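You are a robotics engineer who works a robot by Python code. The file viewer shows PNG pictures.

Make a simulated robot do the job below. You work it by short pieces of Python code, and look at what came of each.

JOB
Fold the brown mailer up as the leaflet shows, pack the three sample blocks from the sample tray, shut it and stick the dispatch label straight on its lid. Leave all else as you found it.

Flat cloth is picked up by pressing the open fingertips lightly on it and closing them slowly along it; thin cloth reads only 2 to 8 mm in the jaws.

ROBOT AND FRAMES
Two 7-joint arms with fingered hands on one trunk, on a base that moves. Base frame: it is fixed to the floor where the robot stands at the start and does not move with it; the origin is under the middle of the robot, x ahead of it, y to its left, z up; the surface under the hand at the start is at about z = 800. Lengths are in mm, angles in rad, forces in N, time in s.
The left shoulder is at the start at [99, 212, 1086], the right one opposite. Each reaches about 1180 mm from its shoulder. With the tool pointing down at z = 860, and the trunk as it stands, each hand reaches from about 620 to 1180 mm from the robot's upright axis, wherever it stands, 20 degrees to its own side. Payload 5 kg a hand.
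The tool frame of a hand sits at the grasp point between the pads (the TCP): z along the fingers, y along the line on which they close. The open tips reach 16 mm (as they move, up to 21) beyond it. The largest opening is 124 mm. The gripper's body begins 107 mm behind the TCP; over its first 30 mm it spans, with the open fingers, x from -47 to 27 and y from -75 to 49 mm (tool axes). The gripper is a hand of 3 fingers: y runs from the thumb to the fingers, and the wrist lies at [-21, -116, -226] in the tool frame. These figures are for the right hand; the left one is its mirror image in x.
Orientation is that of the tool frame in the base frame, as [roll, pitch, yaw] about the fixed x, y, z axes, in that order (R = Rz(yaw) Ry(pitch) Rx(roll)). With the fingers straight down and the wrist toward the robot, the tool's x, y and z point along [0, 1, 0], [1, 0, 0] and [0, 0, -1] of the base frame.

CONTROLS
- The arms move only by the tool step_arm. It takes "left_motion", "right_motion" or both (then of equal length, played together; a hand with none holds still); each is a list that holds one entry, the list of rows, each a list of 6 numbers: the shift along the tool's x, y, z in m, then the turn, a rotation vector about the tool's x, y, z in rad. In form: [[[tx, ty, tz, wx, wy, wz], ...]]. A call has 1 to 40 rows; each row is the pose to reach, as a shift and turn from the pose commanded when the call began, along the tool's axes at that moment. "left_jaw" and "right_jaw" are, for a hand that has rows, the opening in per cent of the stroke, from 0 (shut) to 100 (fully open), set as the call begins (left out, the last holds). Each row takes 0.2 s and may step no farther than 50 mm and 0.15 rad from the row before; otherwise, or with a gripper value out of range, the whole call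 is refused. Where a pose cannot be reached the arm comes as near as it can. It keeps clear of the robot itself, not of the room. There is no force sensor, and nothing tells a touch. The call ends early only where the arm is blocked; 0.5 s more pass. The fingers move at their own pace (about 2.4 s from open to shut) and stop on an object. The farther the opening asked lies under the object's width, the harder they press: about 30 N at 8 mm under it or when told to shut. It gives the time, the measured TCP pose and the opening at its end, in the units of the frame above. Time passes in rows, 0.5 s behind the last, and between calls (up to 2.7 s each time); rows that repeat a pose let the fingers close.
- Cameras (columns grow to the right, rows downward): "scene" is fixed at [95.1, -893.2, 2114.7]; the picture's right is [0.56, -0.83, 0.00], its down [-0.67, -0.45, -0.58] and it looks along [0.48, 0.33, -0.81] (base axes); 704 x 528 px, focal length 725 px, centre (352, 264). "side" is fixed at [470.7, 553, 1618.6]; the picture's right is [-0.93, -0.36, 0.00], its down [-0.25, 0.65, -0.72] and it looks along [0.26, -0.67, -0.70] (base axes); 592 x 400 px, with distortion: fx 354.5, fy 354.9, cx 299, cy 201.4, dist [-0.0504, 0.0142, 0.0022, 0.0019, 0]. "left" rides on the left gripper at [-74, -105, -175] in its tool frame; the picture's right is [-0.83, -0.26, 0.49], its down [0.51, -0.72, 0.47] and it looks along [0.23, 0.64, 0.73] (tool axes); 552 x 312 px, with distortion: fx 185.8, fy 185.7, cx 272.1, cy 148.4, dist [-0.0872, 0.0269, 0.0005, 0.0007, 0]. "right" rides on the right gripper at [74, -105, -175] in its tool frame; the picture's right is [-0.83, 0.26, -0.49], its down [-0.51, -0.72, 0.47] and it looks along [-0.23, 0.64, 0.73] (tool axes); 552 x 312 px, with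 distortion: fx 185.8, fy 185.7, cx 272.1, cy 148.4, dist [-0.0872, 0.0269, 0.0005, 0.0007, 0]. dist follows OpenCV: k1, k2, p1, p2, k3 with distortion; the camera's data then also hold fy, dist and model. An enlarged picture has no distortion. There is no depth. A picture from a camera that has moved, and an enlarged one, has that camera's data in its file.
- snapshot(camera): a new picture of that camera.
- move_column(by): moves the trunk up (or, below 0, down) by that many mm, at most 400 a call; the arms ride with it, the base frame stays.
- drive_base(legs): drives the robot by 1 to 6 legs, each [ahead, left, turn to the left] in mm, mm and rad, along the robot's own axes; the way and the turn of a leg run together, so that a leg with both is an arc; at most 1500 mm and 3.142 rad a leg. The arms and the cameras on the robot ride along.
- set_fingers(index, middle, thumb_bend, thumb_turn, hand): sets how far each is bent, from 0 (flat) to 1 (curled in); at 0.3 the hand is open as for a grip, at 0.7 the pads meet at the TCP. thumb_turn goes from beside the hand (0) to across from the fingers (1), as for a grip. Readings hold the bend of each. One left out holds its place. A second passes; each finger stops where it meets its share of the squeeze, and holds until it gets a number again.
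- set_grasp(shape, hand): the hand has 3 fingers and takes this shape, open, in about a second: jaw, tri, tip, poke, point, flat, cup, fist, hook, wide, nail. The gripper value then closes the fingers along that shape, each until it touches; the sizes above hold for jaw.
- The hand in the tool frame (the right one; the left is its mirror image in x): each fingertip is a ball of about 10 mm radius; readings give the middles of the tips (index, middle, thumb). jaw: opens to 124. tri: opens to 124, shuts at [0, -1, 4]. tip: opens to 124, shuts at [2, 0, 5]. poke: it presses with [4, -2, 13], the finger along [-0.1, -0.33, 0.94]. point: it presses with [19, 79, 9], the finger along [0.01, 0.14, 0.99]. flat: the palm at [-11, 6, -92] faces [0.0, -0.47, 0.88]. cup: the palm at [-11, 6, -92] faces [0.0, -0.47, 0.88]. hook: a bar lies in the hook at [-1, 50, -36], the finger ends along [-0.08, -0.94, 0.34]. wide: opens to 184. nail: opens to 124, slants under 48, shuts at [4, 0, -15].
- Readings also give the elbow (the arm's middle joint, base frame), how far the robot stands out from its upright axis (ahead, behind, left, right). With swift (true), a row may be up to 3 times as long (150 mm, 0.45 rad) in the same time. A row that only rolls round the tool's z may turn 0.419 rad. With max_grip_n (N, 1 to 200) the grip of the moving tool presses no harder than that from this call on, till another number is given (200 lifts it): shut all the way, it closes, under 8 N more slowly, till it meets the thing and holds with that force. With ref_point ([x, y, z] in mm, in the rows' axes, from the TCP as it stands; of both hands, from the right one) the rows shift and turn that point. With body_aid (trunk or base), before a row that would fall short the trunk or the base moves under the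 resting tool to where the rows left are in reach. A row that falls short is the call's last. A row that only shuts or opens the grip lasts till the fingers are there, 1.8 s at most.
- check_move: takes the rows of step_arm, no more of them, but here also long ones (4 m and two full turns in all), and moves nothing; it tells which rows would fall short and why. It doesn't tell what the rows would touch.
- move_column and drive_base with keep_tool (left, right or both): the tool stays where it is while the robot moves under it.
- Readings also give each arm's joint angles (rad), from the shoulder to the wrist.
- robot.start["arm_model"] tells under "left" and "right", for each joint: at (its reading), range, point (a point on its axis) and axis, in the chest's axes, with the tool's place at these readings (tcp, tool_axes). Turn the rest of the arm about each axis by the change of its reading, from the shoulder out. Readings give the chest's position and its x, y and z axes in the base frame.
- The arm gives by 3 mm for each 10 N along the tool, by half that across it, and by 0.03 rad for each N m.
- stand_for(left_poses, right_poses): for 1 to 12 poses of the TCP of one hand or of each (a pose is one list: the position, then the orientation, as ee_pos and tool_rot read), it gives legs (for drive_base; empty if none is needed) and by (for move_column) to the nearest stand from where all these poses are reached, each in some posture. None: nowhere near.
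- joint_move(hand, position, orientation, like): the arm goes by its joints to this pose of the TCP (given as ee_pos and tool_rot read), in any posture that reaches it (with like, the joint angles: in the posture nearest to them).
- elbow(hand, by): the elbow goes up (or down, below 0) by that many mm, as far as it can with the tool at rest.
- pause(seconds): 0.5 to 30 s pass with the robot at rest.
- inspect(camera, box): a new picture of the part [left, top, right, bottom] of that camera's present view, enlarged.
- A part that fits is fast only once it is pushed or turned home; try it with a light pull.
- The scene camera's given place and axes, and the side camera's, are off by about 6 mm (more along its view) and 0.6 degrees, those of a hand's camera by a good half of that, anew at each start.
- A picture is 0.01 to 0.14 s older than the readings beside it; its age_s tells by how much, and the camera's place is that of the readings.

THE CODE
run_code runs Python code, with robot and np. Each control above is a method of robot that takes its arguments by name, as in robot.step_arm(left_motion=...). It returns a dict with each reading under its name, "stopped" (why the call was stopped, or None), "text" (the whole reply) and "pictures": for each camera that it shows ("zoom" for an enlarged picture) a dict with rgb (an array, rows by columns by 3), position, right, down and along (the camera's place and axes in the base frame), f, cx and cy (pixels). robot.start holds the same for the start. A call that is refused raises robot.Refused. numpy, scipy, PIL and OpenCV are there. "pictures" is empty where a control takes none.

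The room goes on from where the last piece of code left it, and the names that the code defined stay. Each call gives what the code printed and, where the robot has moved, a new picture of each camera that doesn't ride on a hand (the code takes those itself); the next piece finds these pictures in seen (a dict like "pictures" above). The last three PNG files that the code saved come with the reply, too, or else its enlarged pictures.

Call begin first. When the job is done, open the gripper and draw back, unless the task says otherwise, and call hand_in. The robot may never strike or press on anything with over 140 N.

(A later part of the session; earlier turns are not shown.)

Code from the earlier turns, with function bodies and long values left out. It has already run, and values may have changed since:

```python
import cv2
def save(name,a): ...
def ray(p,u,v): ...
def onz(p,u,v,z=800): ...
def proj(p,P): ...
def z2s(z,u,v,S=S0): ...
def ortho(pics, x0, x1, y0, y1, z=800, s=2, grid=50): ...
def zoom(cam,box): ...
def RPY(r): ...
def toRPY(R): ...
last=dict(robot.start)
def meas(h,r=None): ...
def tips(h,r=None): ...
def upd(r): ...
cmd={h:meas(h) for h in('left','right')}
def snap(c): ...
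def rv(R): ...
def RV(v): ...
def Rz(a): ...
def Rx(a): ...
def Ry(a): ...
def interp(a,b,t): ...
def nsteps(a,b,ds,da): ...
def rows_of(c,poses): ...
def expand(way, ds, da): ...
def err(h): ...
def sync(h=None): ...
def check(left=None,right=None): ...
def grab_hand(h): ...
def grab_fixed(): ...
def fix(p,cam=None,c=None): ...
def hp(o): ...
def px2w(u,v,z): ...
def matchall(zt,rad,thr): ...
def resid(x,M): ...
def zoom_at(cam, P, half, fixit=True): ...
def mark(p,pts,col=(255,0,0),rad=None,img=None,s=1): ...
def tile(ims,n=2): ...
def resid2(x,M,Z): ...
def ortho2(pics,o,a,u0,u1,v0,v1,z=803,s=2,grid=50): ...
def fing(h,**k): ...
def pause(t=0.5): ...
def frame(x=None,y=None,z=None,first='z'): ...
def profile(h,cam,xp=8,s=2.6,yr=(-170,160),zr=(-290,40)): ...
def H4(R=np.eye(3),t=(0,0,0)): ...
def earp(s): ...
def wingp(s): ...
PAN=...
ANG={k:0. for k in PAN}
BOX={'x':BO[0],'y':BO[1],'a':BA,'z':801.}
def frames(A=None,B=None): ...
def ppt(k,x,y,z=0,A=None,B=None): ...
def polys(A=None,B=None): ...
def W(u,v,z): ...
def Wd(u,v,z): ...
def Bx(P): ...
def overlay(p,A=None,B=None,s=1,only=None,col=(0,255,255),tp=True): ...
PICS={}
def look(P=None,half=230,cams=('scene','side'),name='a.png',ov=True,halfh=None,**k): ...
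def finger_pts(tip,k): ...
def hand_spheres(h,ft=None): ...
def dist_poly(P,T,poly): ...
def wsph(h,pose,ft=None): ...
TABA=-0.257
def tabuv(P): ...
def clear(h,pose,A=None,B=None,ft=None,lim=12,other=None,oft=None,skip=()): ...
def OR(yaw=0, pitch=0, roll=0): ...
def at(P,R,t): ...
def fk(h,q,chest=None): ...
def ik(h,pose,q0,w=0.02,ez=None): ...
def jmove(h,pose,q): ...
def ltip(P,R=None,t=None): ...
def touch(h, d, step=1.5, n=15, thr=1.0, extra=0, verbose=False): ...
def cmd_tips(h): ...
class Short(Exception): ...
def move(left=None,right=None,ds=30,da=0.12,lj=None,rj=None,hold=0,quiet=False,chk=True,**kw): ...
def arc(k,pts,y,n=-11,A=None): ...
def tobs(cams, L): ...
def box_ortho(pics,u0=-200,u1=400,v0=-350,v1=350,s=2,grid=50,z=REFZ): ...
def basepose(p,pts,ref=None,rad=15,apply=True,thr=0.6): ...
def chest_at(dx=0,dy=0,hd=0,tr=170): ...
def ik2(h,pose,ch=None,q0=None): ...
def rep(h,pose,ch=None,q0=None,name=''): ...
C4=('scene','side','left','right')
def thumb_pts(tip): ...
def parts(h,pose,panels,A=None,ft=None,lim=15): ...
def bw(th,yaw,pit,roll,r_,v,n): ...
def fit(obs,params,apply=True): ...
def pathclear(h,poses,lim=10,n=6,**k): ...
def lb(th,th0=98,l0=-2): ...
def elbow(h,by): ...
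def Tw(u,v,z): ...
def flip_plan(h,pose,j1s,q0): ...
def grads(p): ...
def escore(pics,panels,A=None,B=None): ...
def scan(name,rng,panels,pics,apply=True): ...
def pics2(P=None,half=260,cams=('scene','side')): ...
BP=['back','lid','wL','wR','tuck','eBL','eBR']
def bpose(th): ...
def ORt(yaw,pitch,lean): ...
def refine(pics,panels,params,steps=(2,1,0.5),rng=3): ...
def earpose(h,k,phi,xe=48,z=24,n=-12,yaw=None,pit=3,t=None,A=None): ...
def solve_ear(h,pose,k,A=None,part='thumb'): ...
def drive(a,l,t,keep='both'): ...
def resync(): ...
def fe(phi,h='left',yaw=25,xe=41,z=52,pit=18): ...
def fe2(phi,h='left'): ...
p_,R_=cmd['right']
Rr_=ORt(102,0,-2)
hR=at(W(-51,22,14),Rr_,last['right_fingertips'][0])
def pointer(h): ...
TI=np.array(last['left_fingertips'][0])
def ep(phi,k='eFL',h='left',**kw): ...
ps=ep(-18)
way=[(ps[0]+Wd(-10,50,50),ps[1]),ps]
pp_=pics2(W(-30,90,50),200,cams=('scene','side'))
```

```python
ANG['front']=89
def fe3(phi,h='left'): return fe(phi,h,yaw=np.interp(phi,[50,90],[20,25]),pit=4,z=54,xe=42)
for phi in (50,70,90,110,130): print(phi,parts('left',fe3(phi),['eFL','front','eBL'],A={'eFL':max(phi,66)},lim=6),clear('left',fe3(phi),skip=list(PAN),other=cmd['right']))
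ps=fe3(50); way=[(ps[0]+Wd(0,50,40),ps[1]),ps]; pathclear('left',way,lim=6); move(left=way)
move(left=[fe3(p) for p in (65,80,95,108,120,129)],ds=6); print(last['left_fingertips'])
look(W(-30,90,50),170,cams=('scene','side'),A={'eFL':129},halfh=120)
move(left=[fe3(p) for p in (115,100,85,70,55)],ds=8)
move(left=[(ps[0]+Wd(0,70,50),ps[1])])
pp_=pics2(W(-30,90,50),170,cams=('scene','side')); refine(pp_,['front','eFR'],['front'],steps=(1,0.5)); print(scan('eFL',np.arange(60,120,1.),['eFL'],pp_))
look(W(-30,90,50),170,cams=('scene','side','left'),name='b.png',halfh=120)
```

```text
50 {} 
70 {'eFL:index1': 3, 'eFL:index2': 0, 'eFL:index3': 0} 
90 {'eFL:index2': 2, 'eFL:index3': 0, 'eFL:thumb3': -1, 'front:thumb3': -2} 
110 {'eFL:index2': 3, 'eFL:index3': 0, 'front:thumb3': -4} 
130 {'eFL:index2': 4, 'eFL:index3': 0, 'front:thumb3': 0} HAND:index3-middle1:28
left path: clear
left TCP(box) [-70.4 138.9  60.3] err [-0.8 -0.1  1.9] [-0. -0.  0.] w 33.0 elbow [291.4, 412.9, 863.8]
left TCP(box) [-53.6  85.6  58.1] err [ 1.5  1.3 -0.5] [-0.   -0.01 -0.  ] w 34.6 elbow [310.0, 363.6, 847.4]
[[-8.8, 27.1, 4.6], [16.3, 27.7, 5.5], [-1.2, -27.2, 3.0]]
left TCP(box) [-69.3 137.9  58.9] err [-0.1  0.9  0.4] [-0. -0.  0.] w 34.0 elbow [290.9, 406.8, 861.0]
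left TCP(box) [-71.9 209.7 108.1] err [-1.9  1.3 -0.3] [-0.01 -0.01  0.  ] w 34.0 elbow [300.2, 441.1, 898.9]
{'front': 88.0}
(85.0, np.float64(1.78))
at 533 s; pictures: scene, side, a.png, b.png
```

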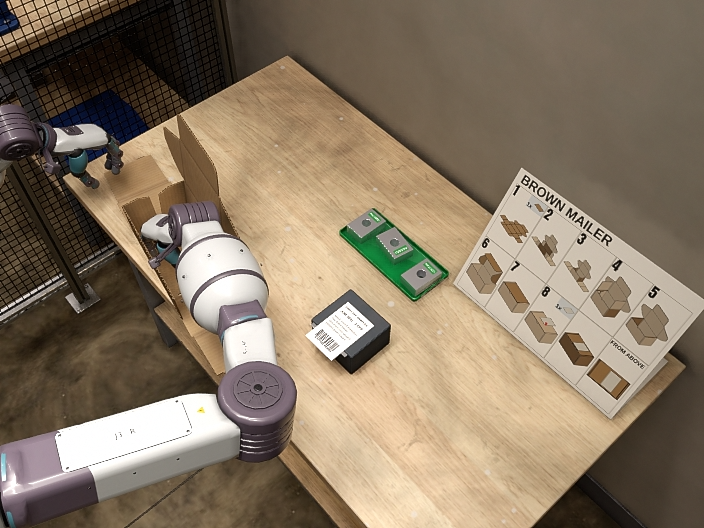

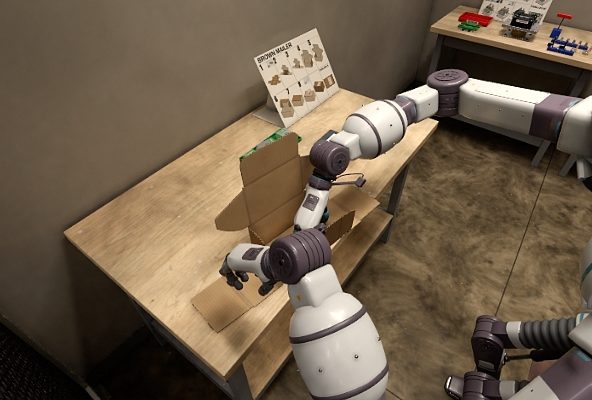

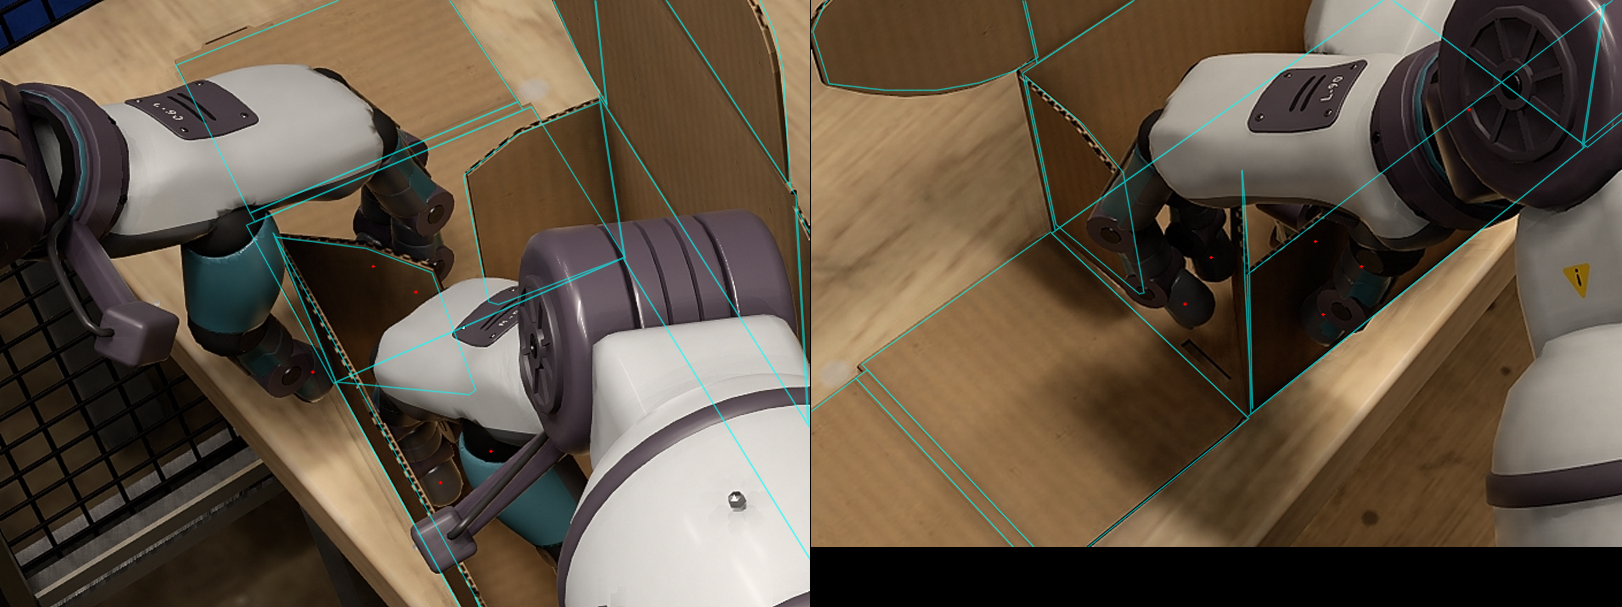

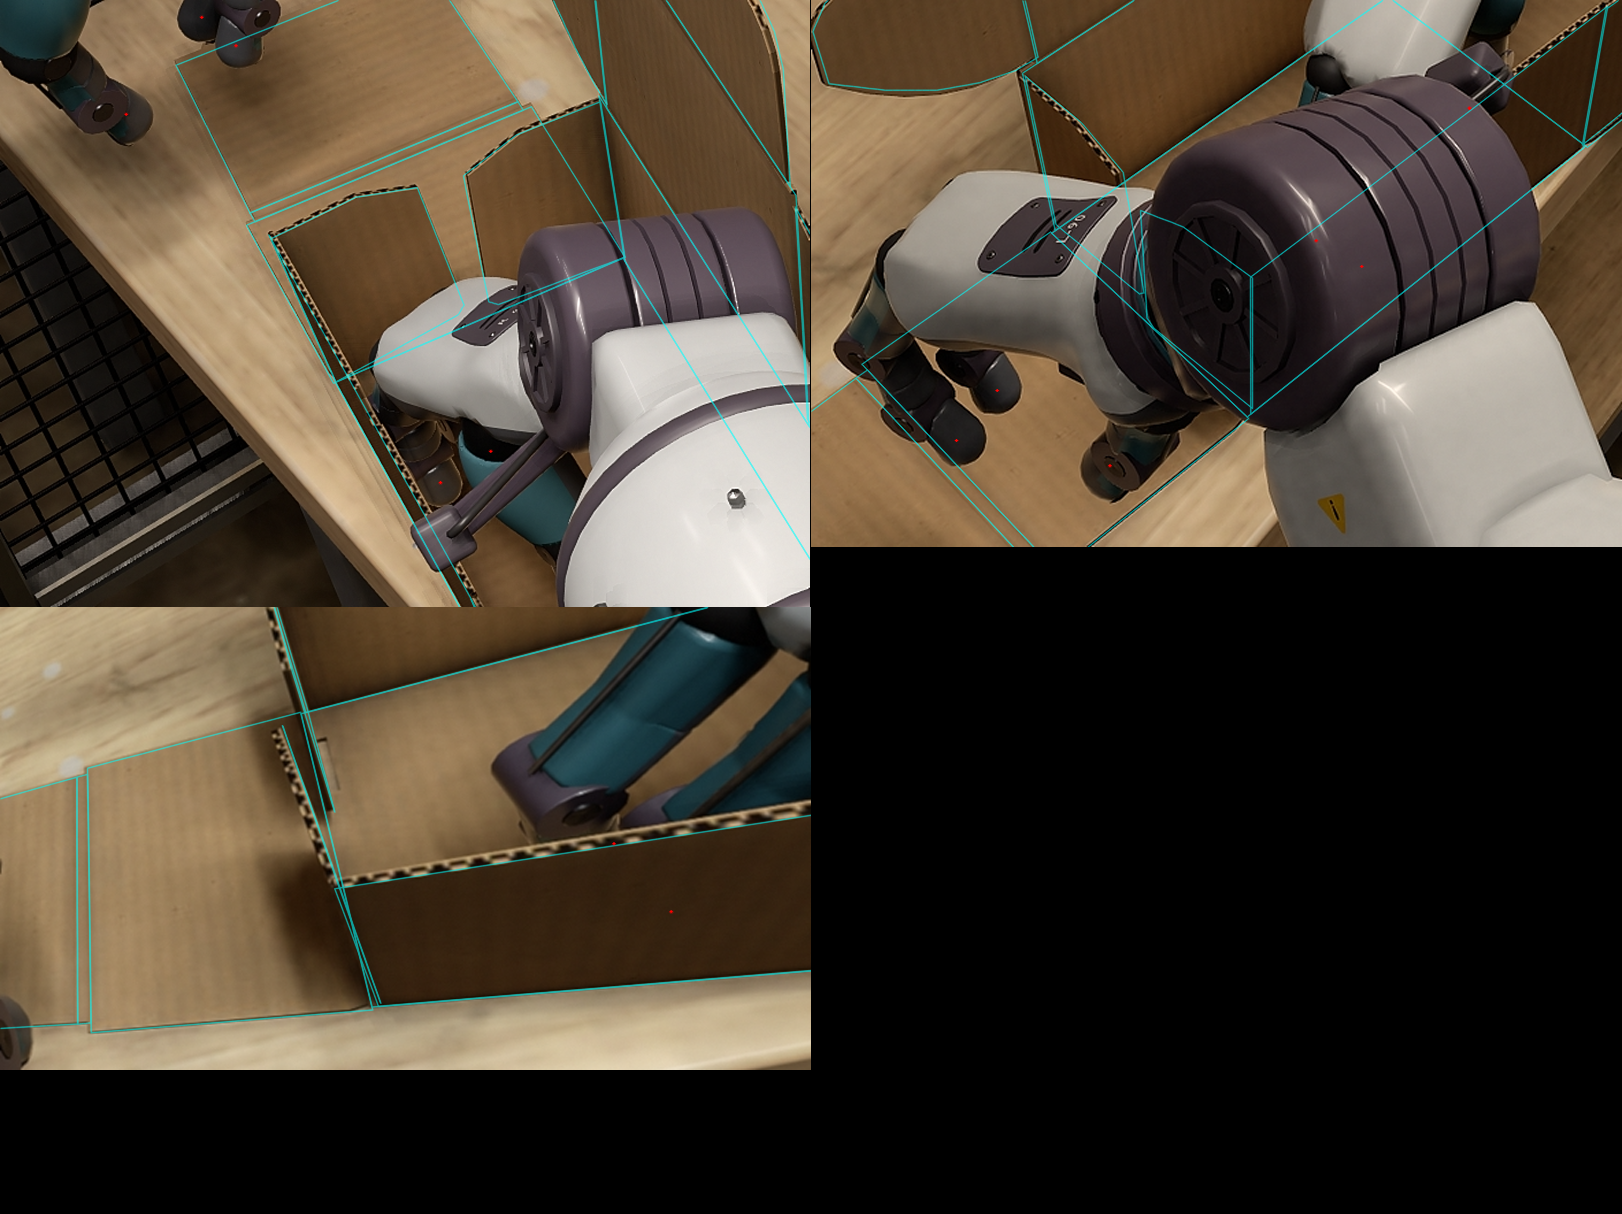

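```python
ANG['front']=89
move(left=[fe3(50)]+[fe3(p) for p in (75,95,108,120,130,136)]+[fe3(p) for p in (120,100,85,70,55)],ds=8,quiet=True)
move(left=[(ps[0]+Wd(0,70,50),ps[1]),(W(-60,230,220),OR(-45,0))],quiet=True)
pp_=pics2(W(-30,90,50),170,cams=('scene','side','left')); refine(pp_,['front','eFR'],['front'],steps=(1,0.5)); print(scan('eFL',np.arange(60,120,1.),['eFL'],pp_))
# turn the blank
p_,R_=cmd['right']; move(right=(p_+[0,0,7],R_),ds=4)
c=W(0,0,0); p_,R_=cmd['right']; da_=0.36
way=[(c+Rz(da_*t)@(p_-c)+Rz(TABA)@[8*t,15*t,0],Rz(da_*t)@R_) for t in np.linspace(0,1,7)[1:]]
move(right=way,ds=5,da=0.03)
BOX['a']+=da_; d=Rz(TABA)@[8,15,0]; BOX['x']+=d[0];BOX['y']+=d[1]
look(W(0,0,60),360,cams=C4,halfh=250)
```

```text
{'front': 88.0}
(85.0, np.float64(2.34))
right TCP(box) [-30.6 -25.1  19.9] err [1.4 0.4 5.9] [ 0.01 -0.01  0.  ] w 85.4 elbow [404.4, -530.6, 1105.5]
right TCP(box) [-16.6 -18.7  19.8] err [-0.8  1.   5.8] [ 0.01 -0.01  0.  ] w 85.7 elbow [423.3, -492.9, 1091.0]
at 547 s; pictures: scene, side, a.png
```

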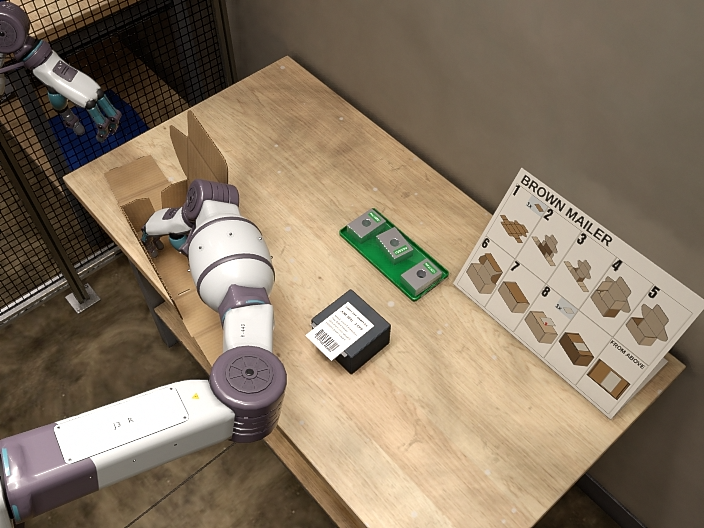

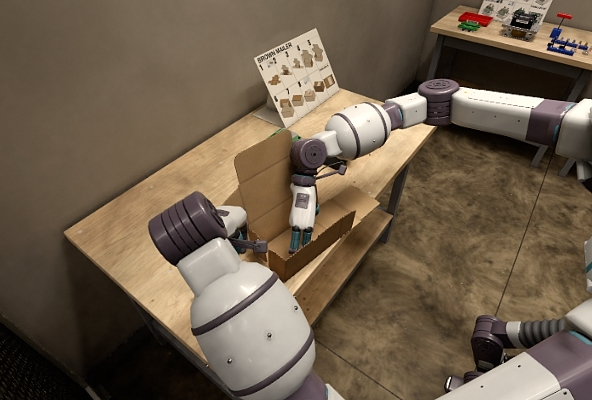

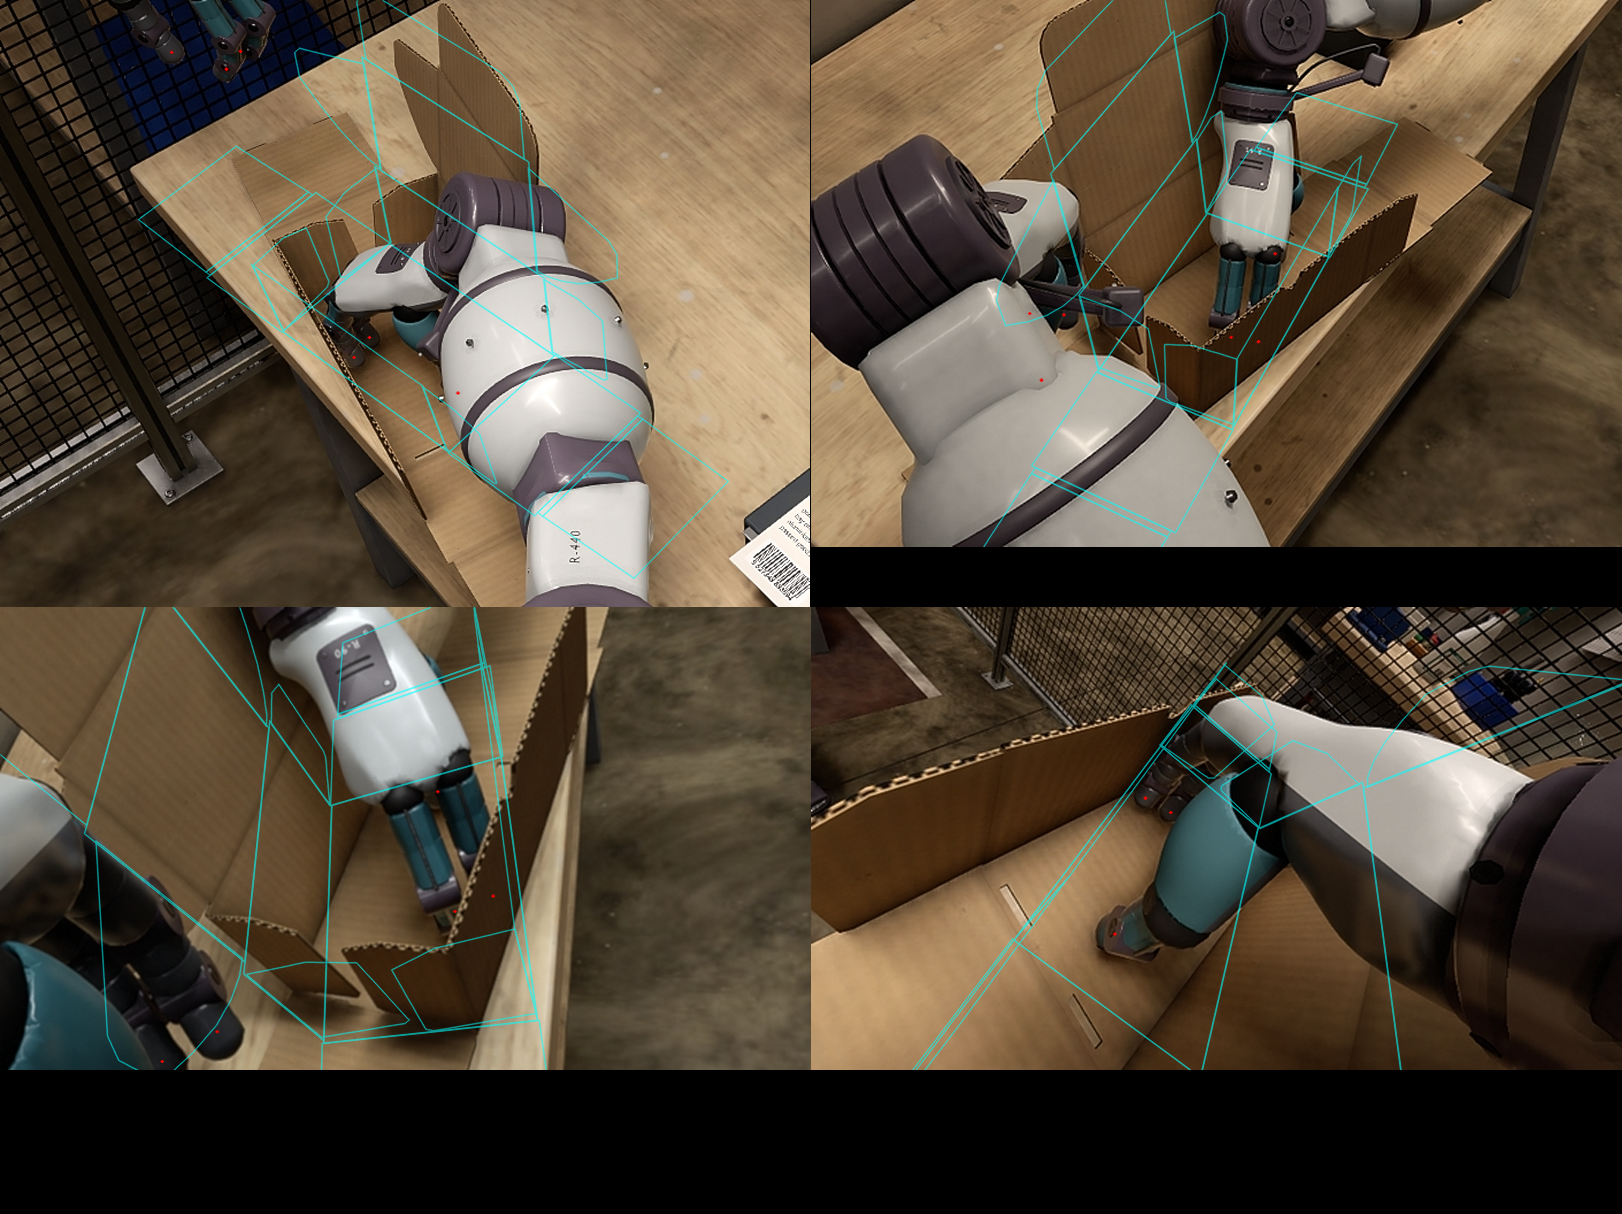

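```python
BOX['a']-=da_; BOX['x']-=d[0];BOX['y']-=d[1]
p1,R1=cmd['right']; move(right=(p1+[0,0,14],R1),ds=6)
move(right=[(p_+Wd(4,-4,16),R_)],ds=6,da=0.05)
move(right=[(W(-30,-26,160),ORt(92,0,5)),(W(-60,-260,170),ORt(80,0,0))])
pp_=pics2(W(0,0,60),330,cams=('scene','side','left','right'))
refine(pp_,['iL','oL','oR','iR','front','eFL','eFR'],['x','y','a'],steps=(2,1,0.5))
print(scan('back',np.arange(65,100,0.5),BP,pp_)); refine(pp_,['front','eFR','eFL'],['front','eFR','eFL'],steps=(1,0.5)); refine(pp_,BP,['lid','back','eBL','eBR','wR','wL'],steps=(1,0.5))
look(W(0,0,60),300,cams=C4,halfh=250)
```

```text
right TCP(box) [-15.1 -19.   28.7] err [0.4 0.1 0.7] [-0. -0. -0.] w 85.0 elbow [422.2, -494.3, 1096.0]
right TCP(box) [-27.2 -30.4  30.2] err [ 0.3 -0.6  0.2] [-0.  0.  0.] w 84.9 elbow [407.4, -535.0, 1115.1]
right TCP(box) [ -59.6 -258.3  170.5] err [1.1 1.4 0.5] [-0.    0.    0.01] w 84.9 elbow [210.0, -707.6, 1199.2]
{'x': 705.432, 'y': -44.8, 'a': -0.44}
(81.5, np.float64(2.02))
{'front': 86.0, 'eFR': 0.5, 'eFL': 87.0}
{'lid': -1.961, 'back': 81.5, 'eBL': 90.766, 'eBR': -6.371, 'wR': 1.059, 'wL': 0.23}
at 553 s; pictures: scene, side, a.png
```

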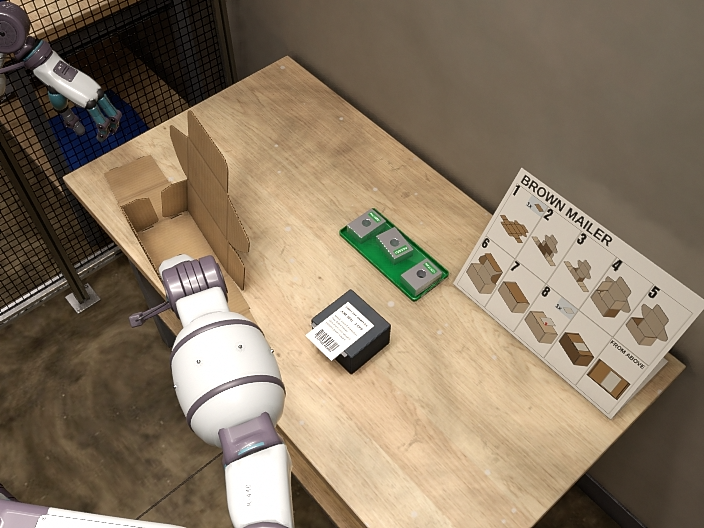

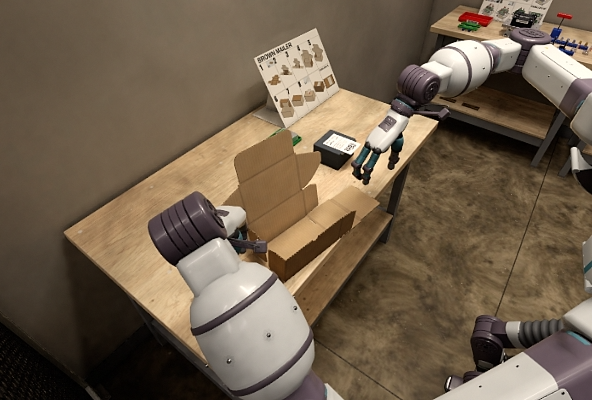

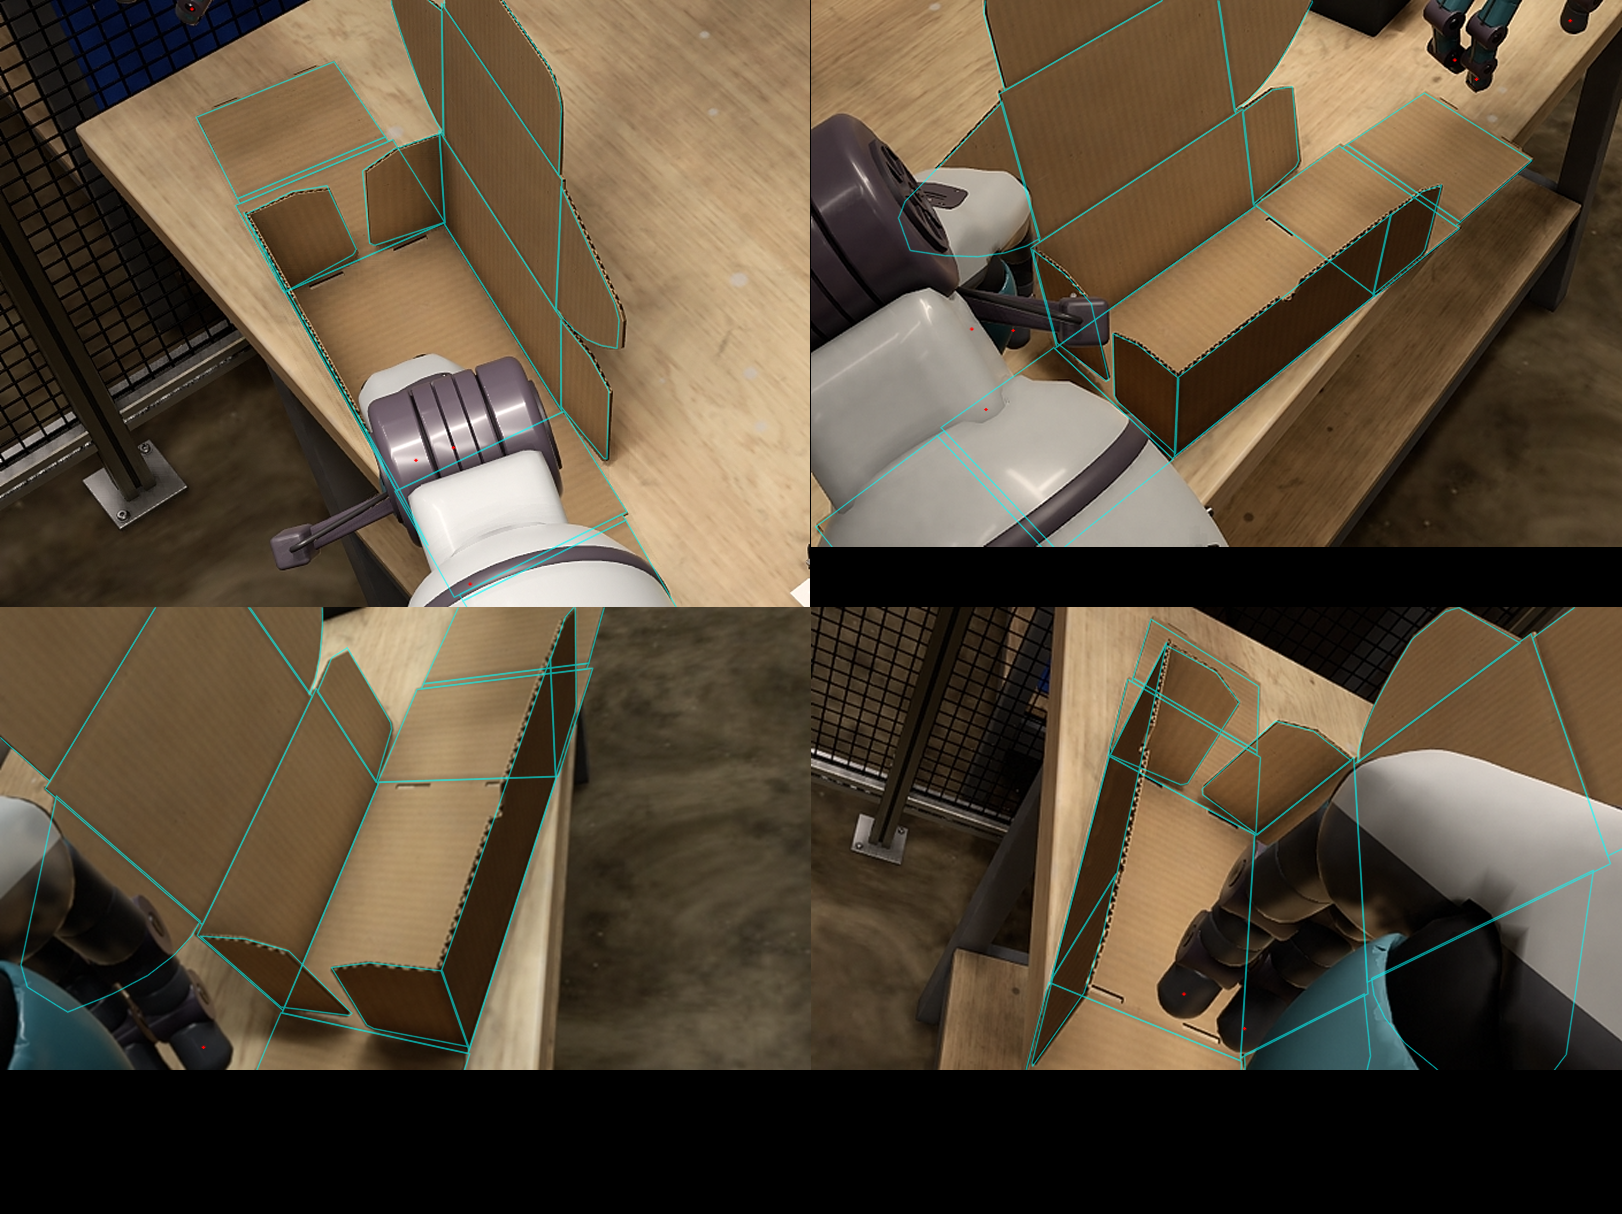

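```python
move(left=cmd['left'],lj=66,hold=8,quiet=True); print(last['left_fingertips'])
RL_=ORt(-98,0,0); hL=at(W(-51,-26,14),RL_,last['left_fingertips'][0])
print(clear('left',hL,lim=14,A={'back':89,'front':89}), Bx(hL[0]+np.array(last['left_fingertips'])@RL_.T))
way=[(W(-40,120,220),ORt(-80,0,0)),(hL[0]+[0,0,170],RL_),(hL[0]+[0,0,12],RL_)]
pathclear('left',way,lim=4); move(left=way); move(left=[(hL[0]+[0,0,-11],RL_)],ds=4); print(Bx(tips('left')),last['left_joint angles'])
pointer('right'); TIr=np.array(last['right_fingertips'][0])
def epr(phi,k='eFR',**kw): return earpose('right',k,phi,**{'yaw':72 if k=='eFR' else 92,'pit':-5,'xe':50,'z':26,'t':TIr,**kw})
for k in('eFR','eBR'):
  for phi in (-18,0,30,60,92): print(k,phi,clear('right',epr(phi,k),A={k:max(-6,phi)},other=cmd['left'],lim=10))
```

```text
[[-9.2, 49.8, 4.5], [15.7, 49.5, 4.3], [-0.1, -51.5, 2.9]]
base:index3:2 front:index2:5 eFL:thumb1:7 wL:wrist:11 TABLE:index3:4 [[-51.   -26.    14.  ]
 [-26.3  -29.17  14.2 ]
 [-27.89  73.05  15.6 ]]
left path: clear
left TCP(box) [-36.   20.9  31.3] err [-1.4 -0.6  0.8] [-0. -0. -0.] w 78.8 elbow [435.9, 364.0, 978.3]
left TCP(box) [-35.1  20.8  19. ] err [-0.6 -1.  11.5] [-0.01 -0.01 -0.  ] w 82.5 elbow [435.9, 363.6, 975.4]
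[[-50.86 -26.81  14.5 ]
 [-26.57 -29.95  15.12]
 [-27.42  72.28  13.82]] [1.459, 0.616, -0.908, 1.513, 1.67, -1.597, -1.292]
[[15.8, 118.3, -30.2], [-14.2, -8.9, -69.2], [25.3, 21.8, -23.8]] [0.0, 1.0, 0.86, 0.85]
eFR -18 eFR:index2:9
eFR 0 eFR:index2:1
eFR 30 eFR:index3:1
eFR 60 eFR:index3:1
eFR 92 eFR:index3:1
eBR -18 eBR:index2:9
eBR 0 eBR:index2:1
eBR 30 eBR:index3:1
eBR 60 eBR:index3:1
eBR 92 eBR:index3:1
at 574 s; pictures: scene, side
```

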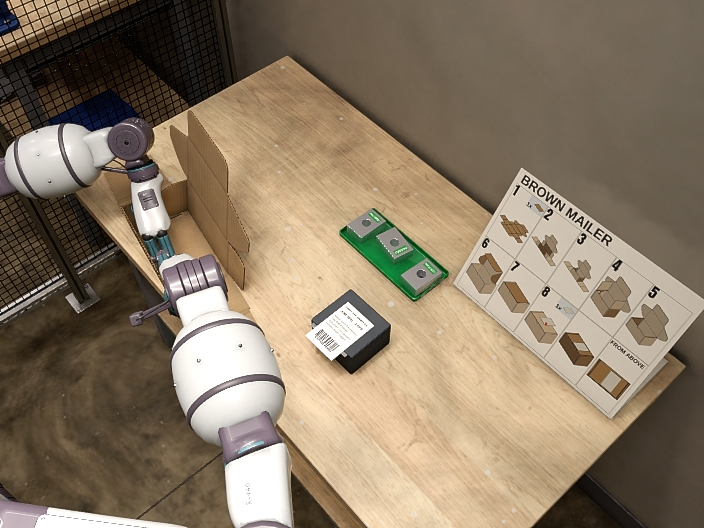

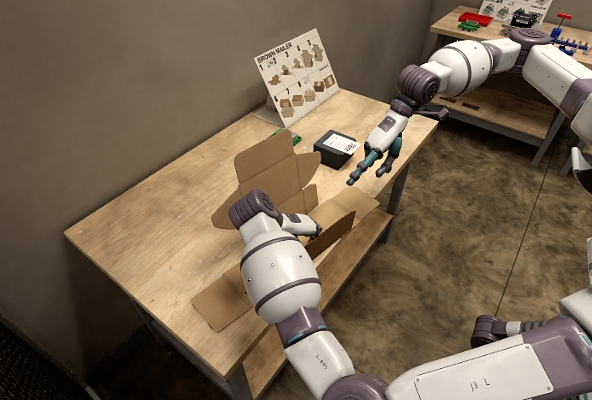

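```python
ps=epr(-22); way=[(ps[0]+Wd(-10,-60,70),ps[1]),ps]
pathclear('right',way,lim=8); move(right=way)
move(right=[epr(p) for p in (0,12,24,35)],ds=5); print(last['right_fingertips'][0])
look(W(-50,-120,50),150,cams=('side','left'),A={'eFR':35},halfh=120)
pp_=pics2(W(-50,-120,50),200,cams=('side','left')); a=scan('eFR',np.arange(0,70,1.),['eFR'],pp_); print(a)
if a[0]>25:
    move(right=[epr(p,xe=48) for p in (48,60,72,84,92)],ds=6); print(last['right_fingertips'][0])
    move(right=[epr(p,xe=46) for p in (80,65,45)]+[at(W(-40,-215,60),OR(80,-5),TIr)],ds=15)
    pp_=pics2(W(-30,-90,50),220,cams=('side','left','right')); refine(pp_,['front','eFL'],['front'],steps=(1,0.5)); print(scan('eFR',np.arange(40,120,1.),['eFR'],pp_))
    look(W(0,-100,50),200,cams=('side','left'),name='b.png',halfh=150)
```

```text
right path: clear
right TCP(box) [-118.6 -266.6    5.3] err [ 1.8 -1.1 -0.1] [-0.  0. -0.] w 82.5 elbow [226.9, -697.3, 1133.1]
right TCP(box) [ -71.7 -273.1    8.2] err [ 0.1 -0.9 -0.6] [-0.    0.    0.01] w 84.3 elbow [227.7, -695.0, 1145.3]
[16.9, 119.7, -32.1]
(7.0, np.float64(1.52))
at 579 s; pictures: scene, side, a.png
```

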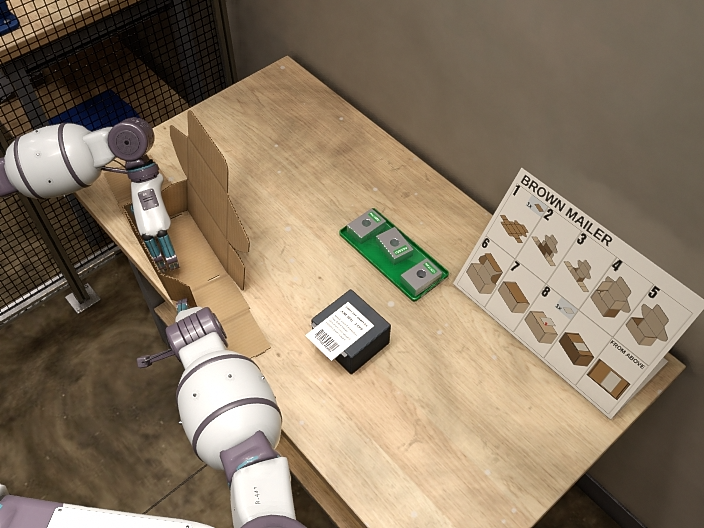

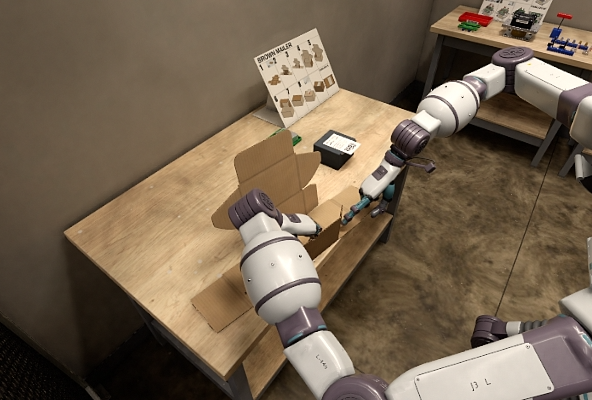

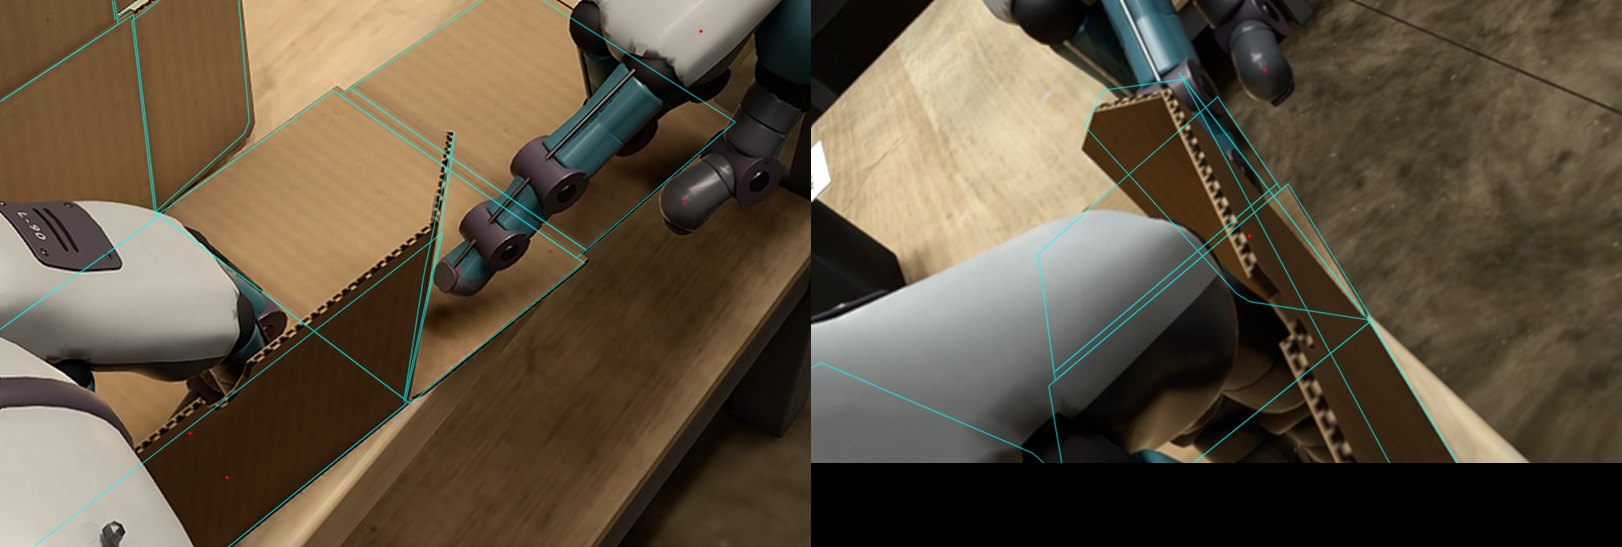

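```python
move(right=[epr(p,xe=48) for p in (48,60,72,84,95)],ds=6); print(last['right_fingertips'][0])
move(right=[epr(p,xe=46) for p in (80,65,45)]+[at(W(-40,-215,60),OR(80,-5),TIr)],ds=15)
ANG['eFR']=62
ps=epr(-28,'eBR'); way=[at(W(95,-215,55),OR(92,-5),TIr),ps]
pathclear('right',way,lim=8); move(right=way)
move(right=[epr(p,'eBR',A={'back':84}) for p in (-8,5,20,35)],ds=5); print(last['right_fingertips'][0])
look(W(0,-100,50),200,cams=('side','left'),A={'eBR':35},halfh=150)
```

```text
right TCP(box) [ -40.5 -231.2   10.8] err [ 2.1  0.2 -0.1] [-0. -0. -0.] w 83.7 elbow [269.5, -674.0, 1140.6]
[10.1, 119.0, -30.2]
right TCP(box) [ -44.6 -336.2   41.3] err [ 0.8 -0.1  1.1] [ 0.   -0.01  0.  ] w 83.0 elbow [171.2, -719.8, 1165.6]
right path: clear
right TCP(box) [ 125.3 -263.8    3.5] err [ 0.5 -0.8  1.3] [-0. -0.  0.] w 83.0 elbow [313.9, -643.3, 1139.6]
right TCP(box) [  72.5 -271.5   10.5] err [1.9 0.4 1.1] [-0. -0. -0.] w 82.2 elbow [284.1, -666.1, 1146.2]
[14.9, 117.6, -29.5]
at 590 s; pictures: scene, side, a.png
```

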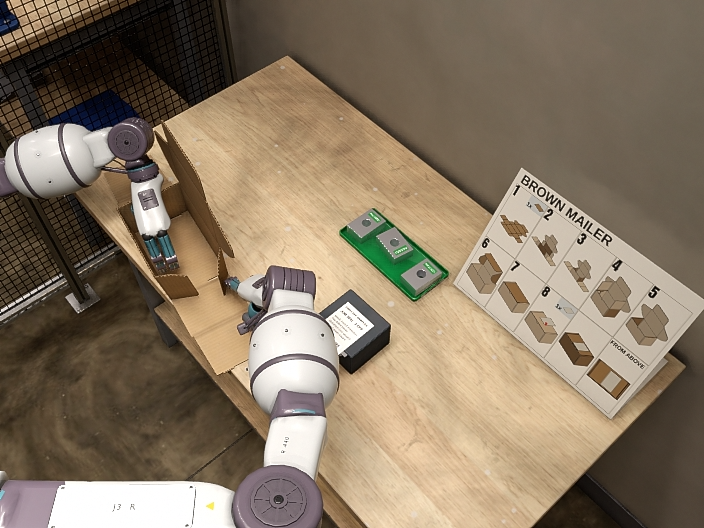

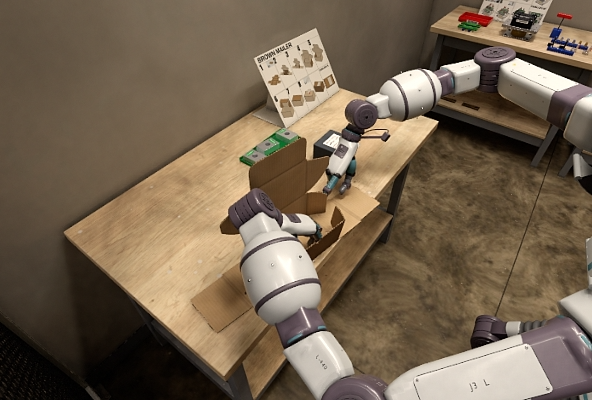

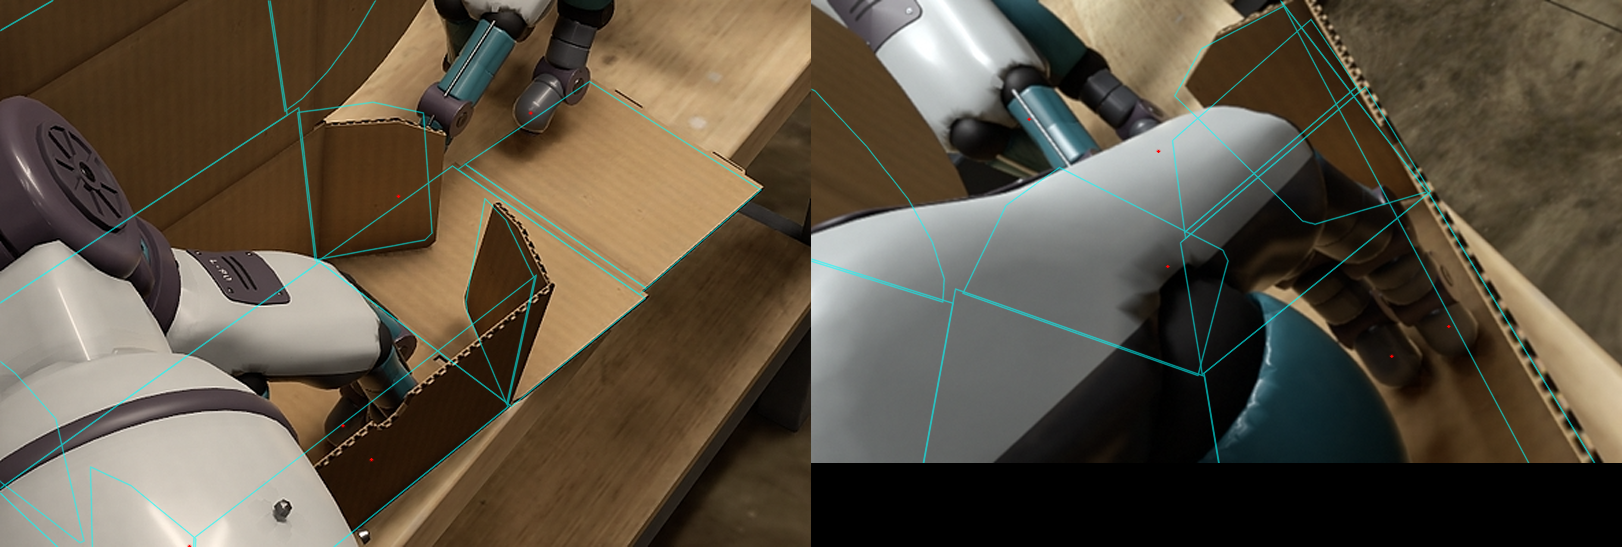

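```python
move(right=[epr(p,'eBR',A={'back':89},xe=48) for p in (48,60,72,82)],ds=6); print(last['right_fingertips'][0])
move(right=[epr(p,'eBR',A={'back':89},xe=46) for p in (70,55,40)]+[at(W(60,-215,60),OR(90,-5),TIr),at(W(95,-235,110),OR(90,5),TIr)],ds=15)
upd(robot.set_grasp(shape='flat',hand='right'));pause(4.5)
fing('right',thumb_bend=0.6,thumb_turn=0);pause(2); fing('right',thumb_bend=0.9,thumb_turn=0);pause(3); print(last['right_fingertips'],last['right_bend'])
pp_=pics2(W(0,-60,60),300,cams=('scene','side','right'))
refine(pp_,['iL','oL','oR','iR'],['x','y','a'],steps=(1,0.5))
print(scan('back',np.arange(70,100,0.5),BP,pp_),scan('front',np.arange(70,100,0.5),['front','eFL'],pp_),scan('eBR',np.arange(30,100,1.),['eBR'],pp_),scan('eFR',np.arange(30,100,1.),['eFR'],pp_))
look(W(0,-80,50),220,cams=C4,halfh=170)
# printer size
z1=zoom_at('scene',[720,-470,850],130); z2=zoom_at('side',[720,-470,850],130); PICS['scene'],PICS['side']=z1,z2
save('b.png',tile([cv2.resize(z1['rgb'],None,fx=1.15,fy=1.15),cv2.resize(z2['rgb'],None,fx=1.37,fy=1.37)]))
```

```text
right TCP(box) [  42.3 -243.8   10.6] err [ 0.5 -0.7  2.3] [-0.   -0.    0.01] w 77.6 elbow [294.4, -660.1, 1147.7]
[7.4, 112.6, -23.2]
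right TCP(box) [ 112.2 -348.4   70.4] err [2.1 1.  0.8] [ 0. -0.  0.] w 84.8 elbow [215.3, -701.3, 1150.8]
[[15.9, 117.3, -28.5], [-14.9, 130.5, -24.3], [68.9, 43.1, -59.4]] [0.0, 0.0, 0.96, 0.18]
{'x': 705.432, 'y': -45.8, 'a': -0.44}
(84.0, np.float64(1.84)) (80.0, np.float64(1.57)) (51.0, np.float64(2.14)) (64.0, np.float64(2.37))
at 609 s; pictures: scene, side, a.png, b.png
```

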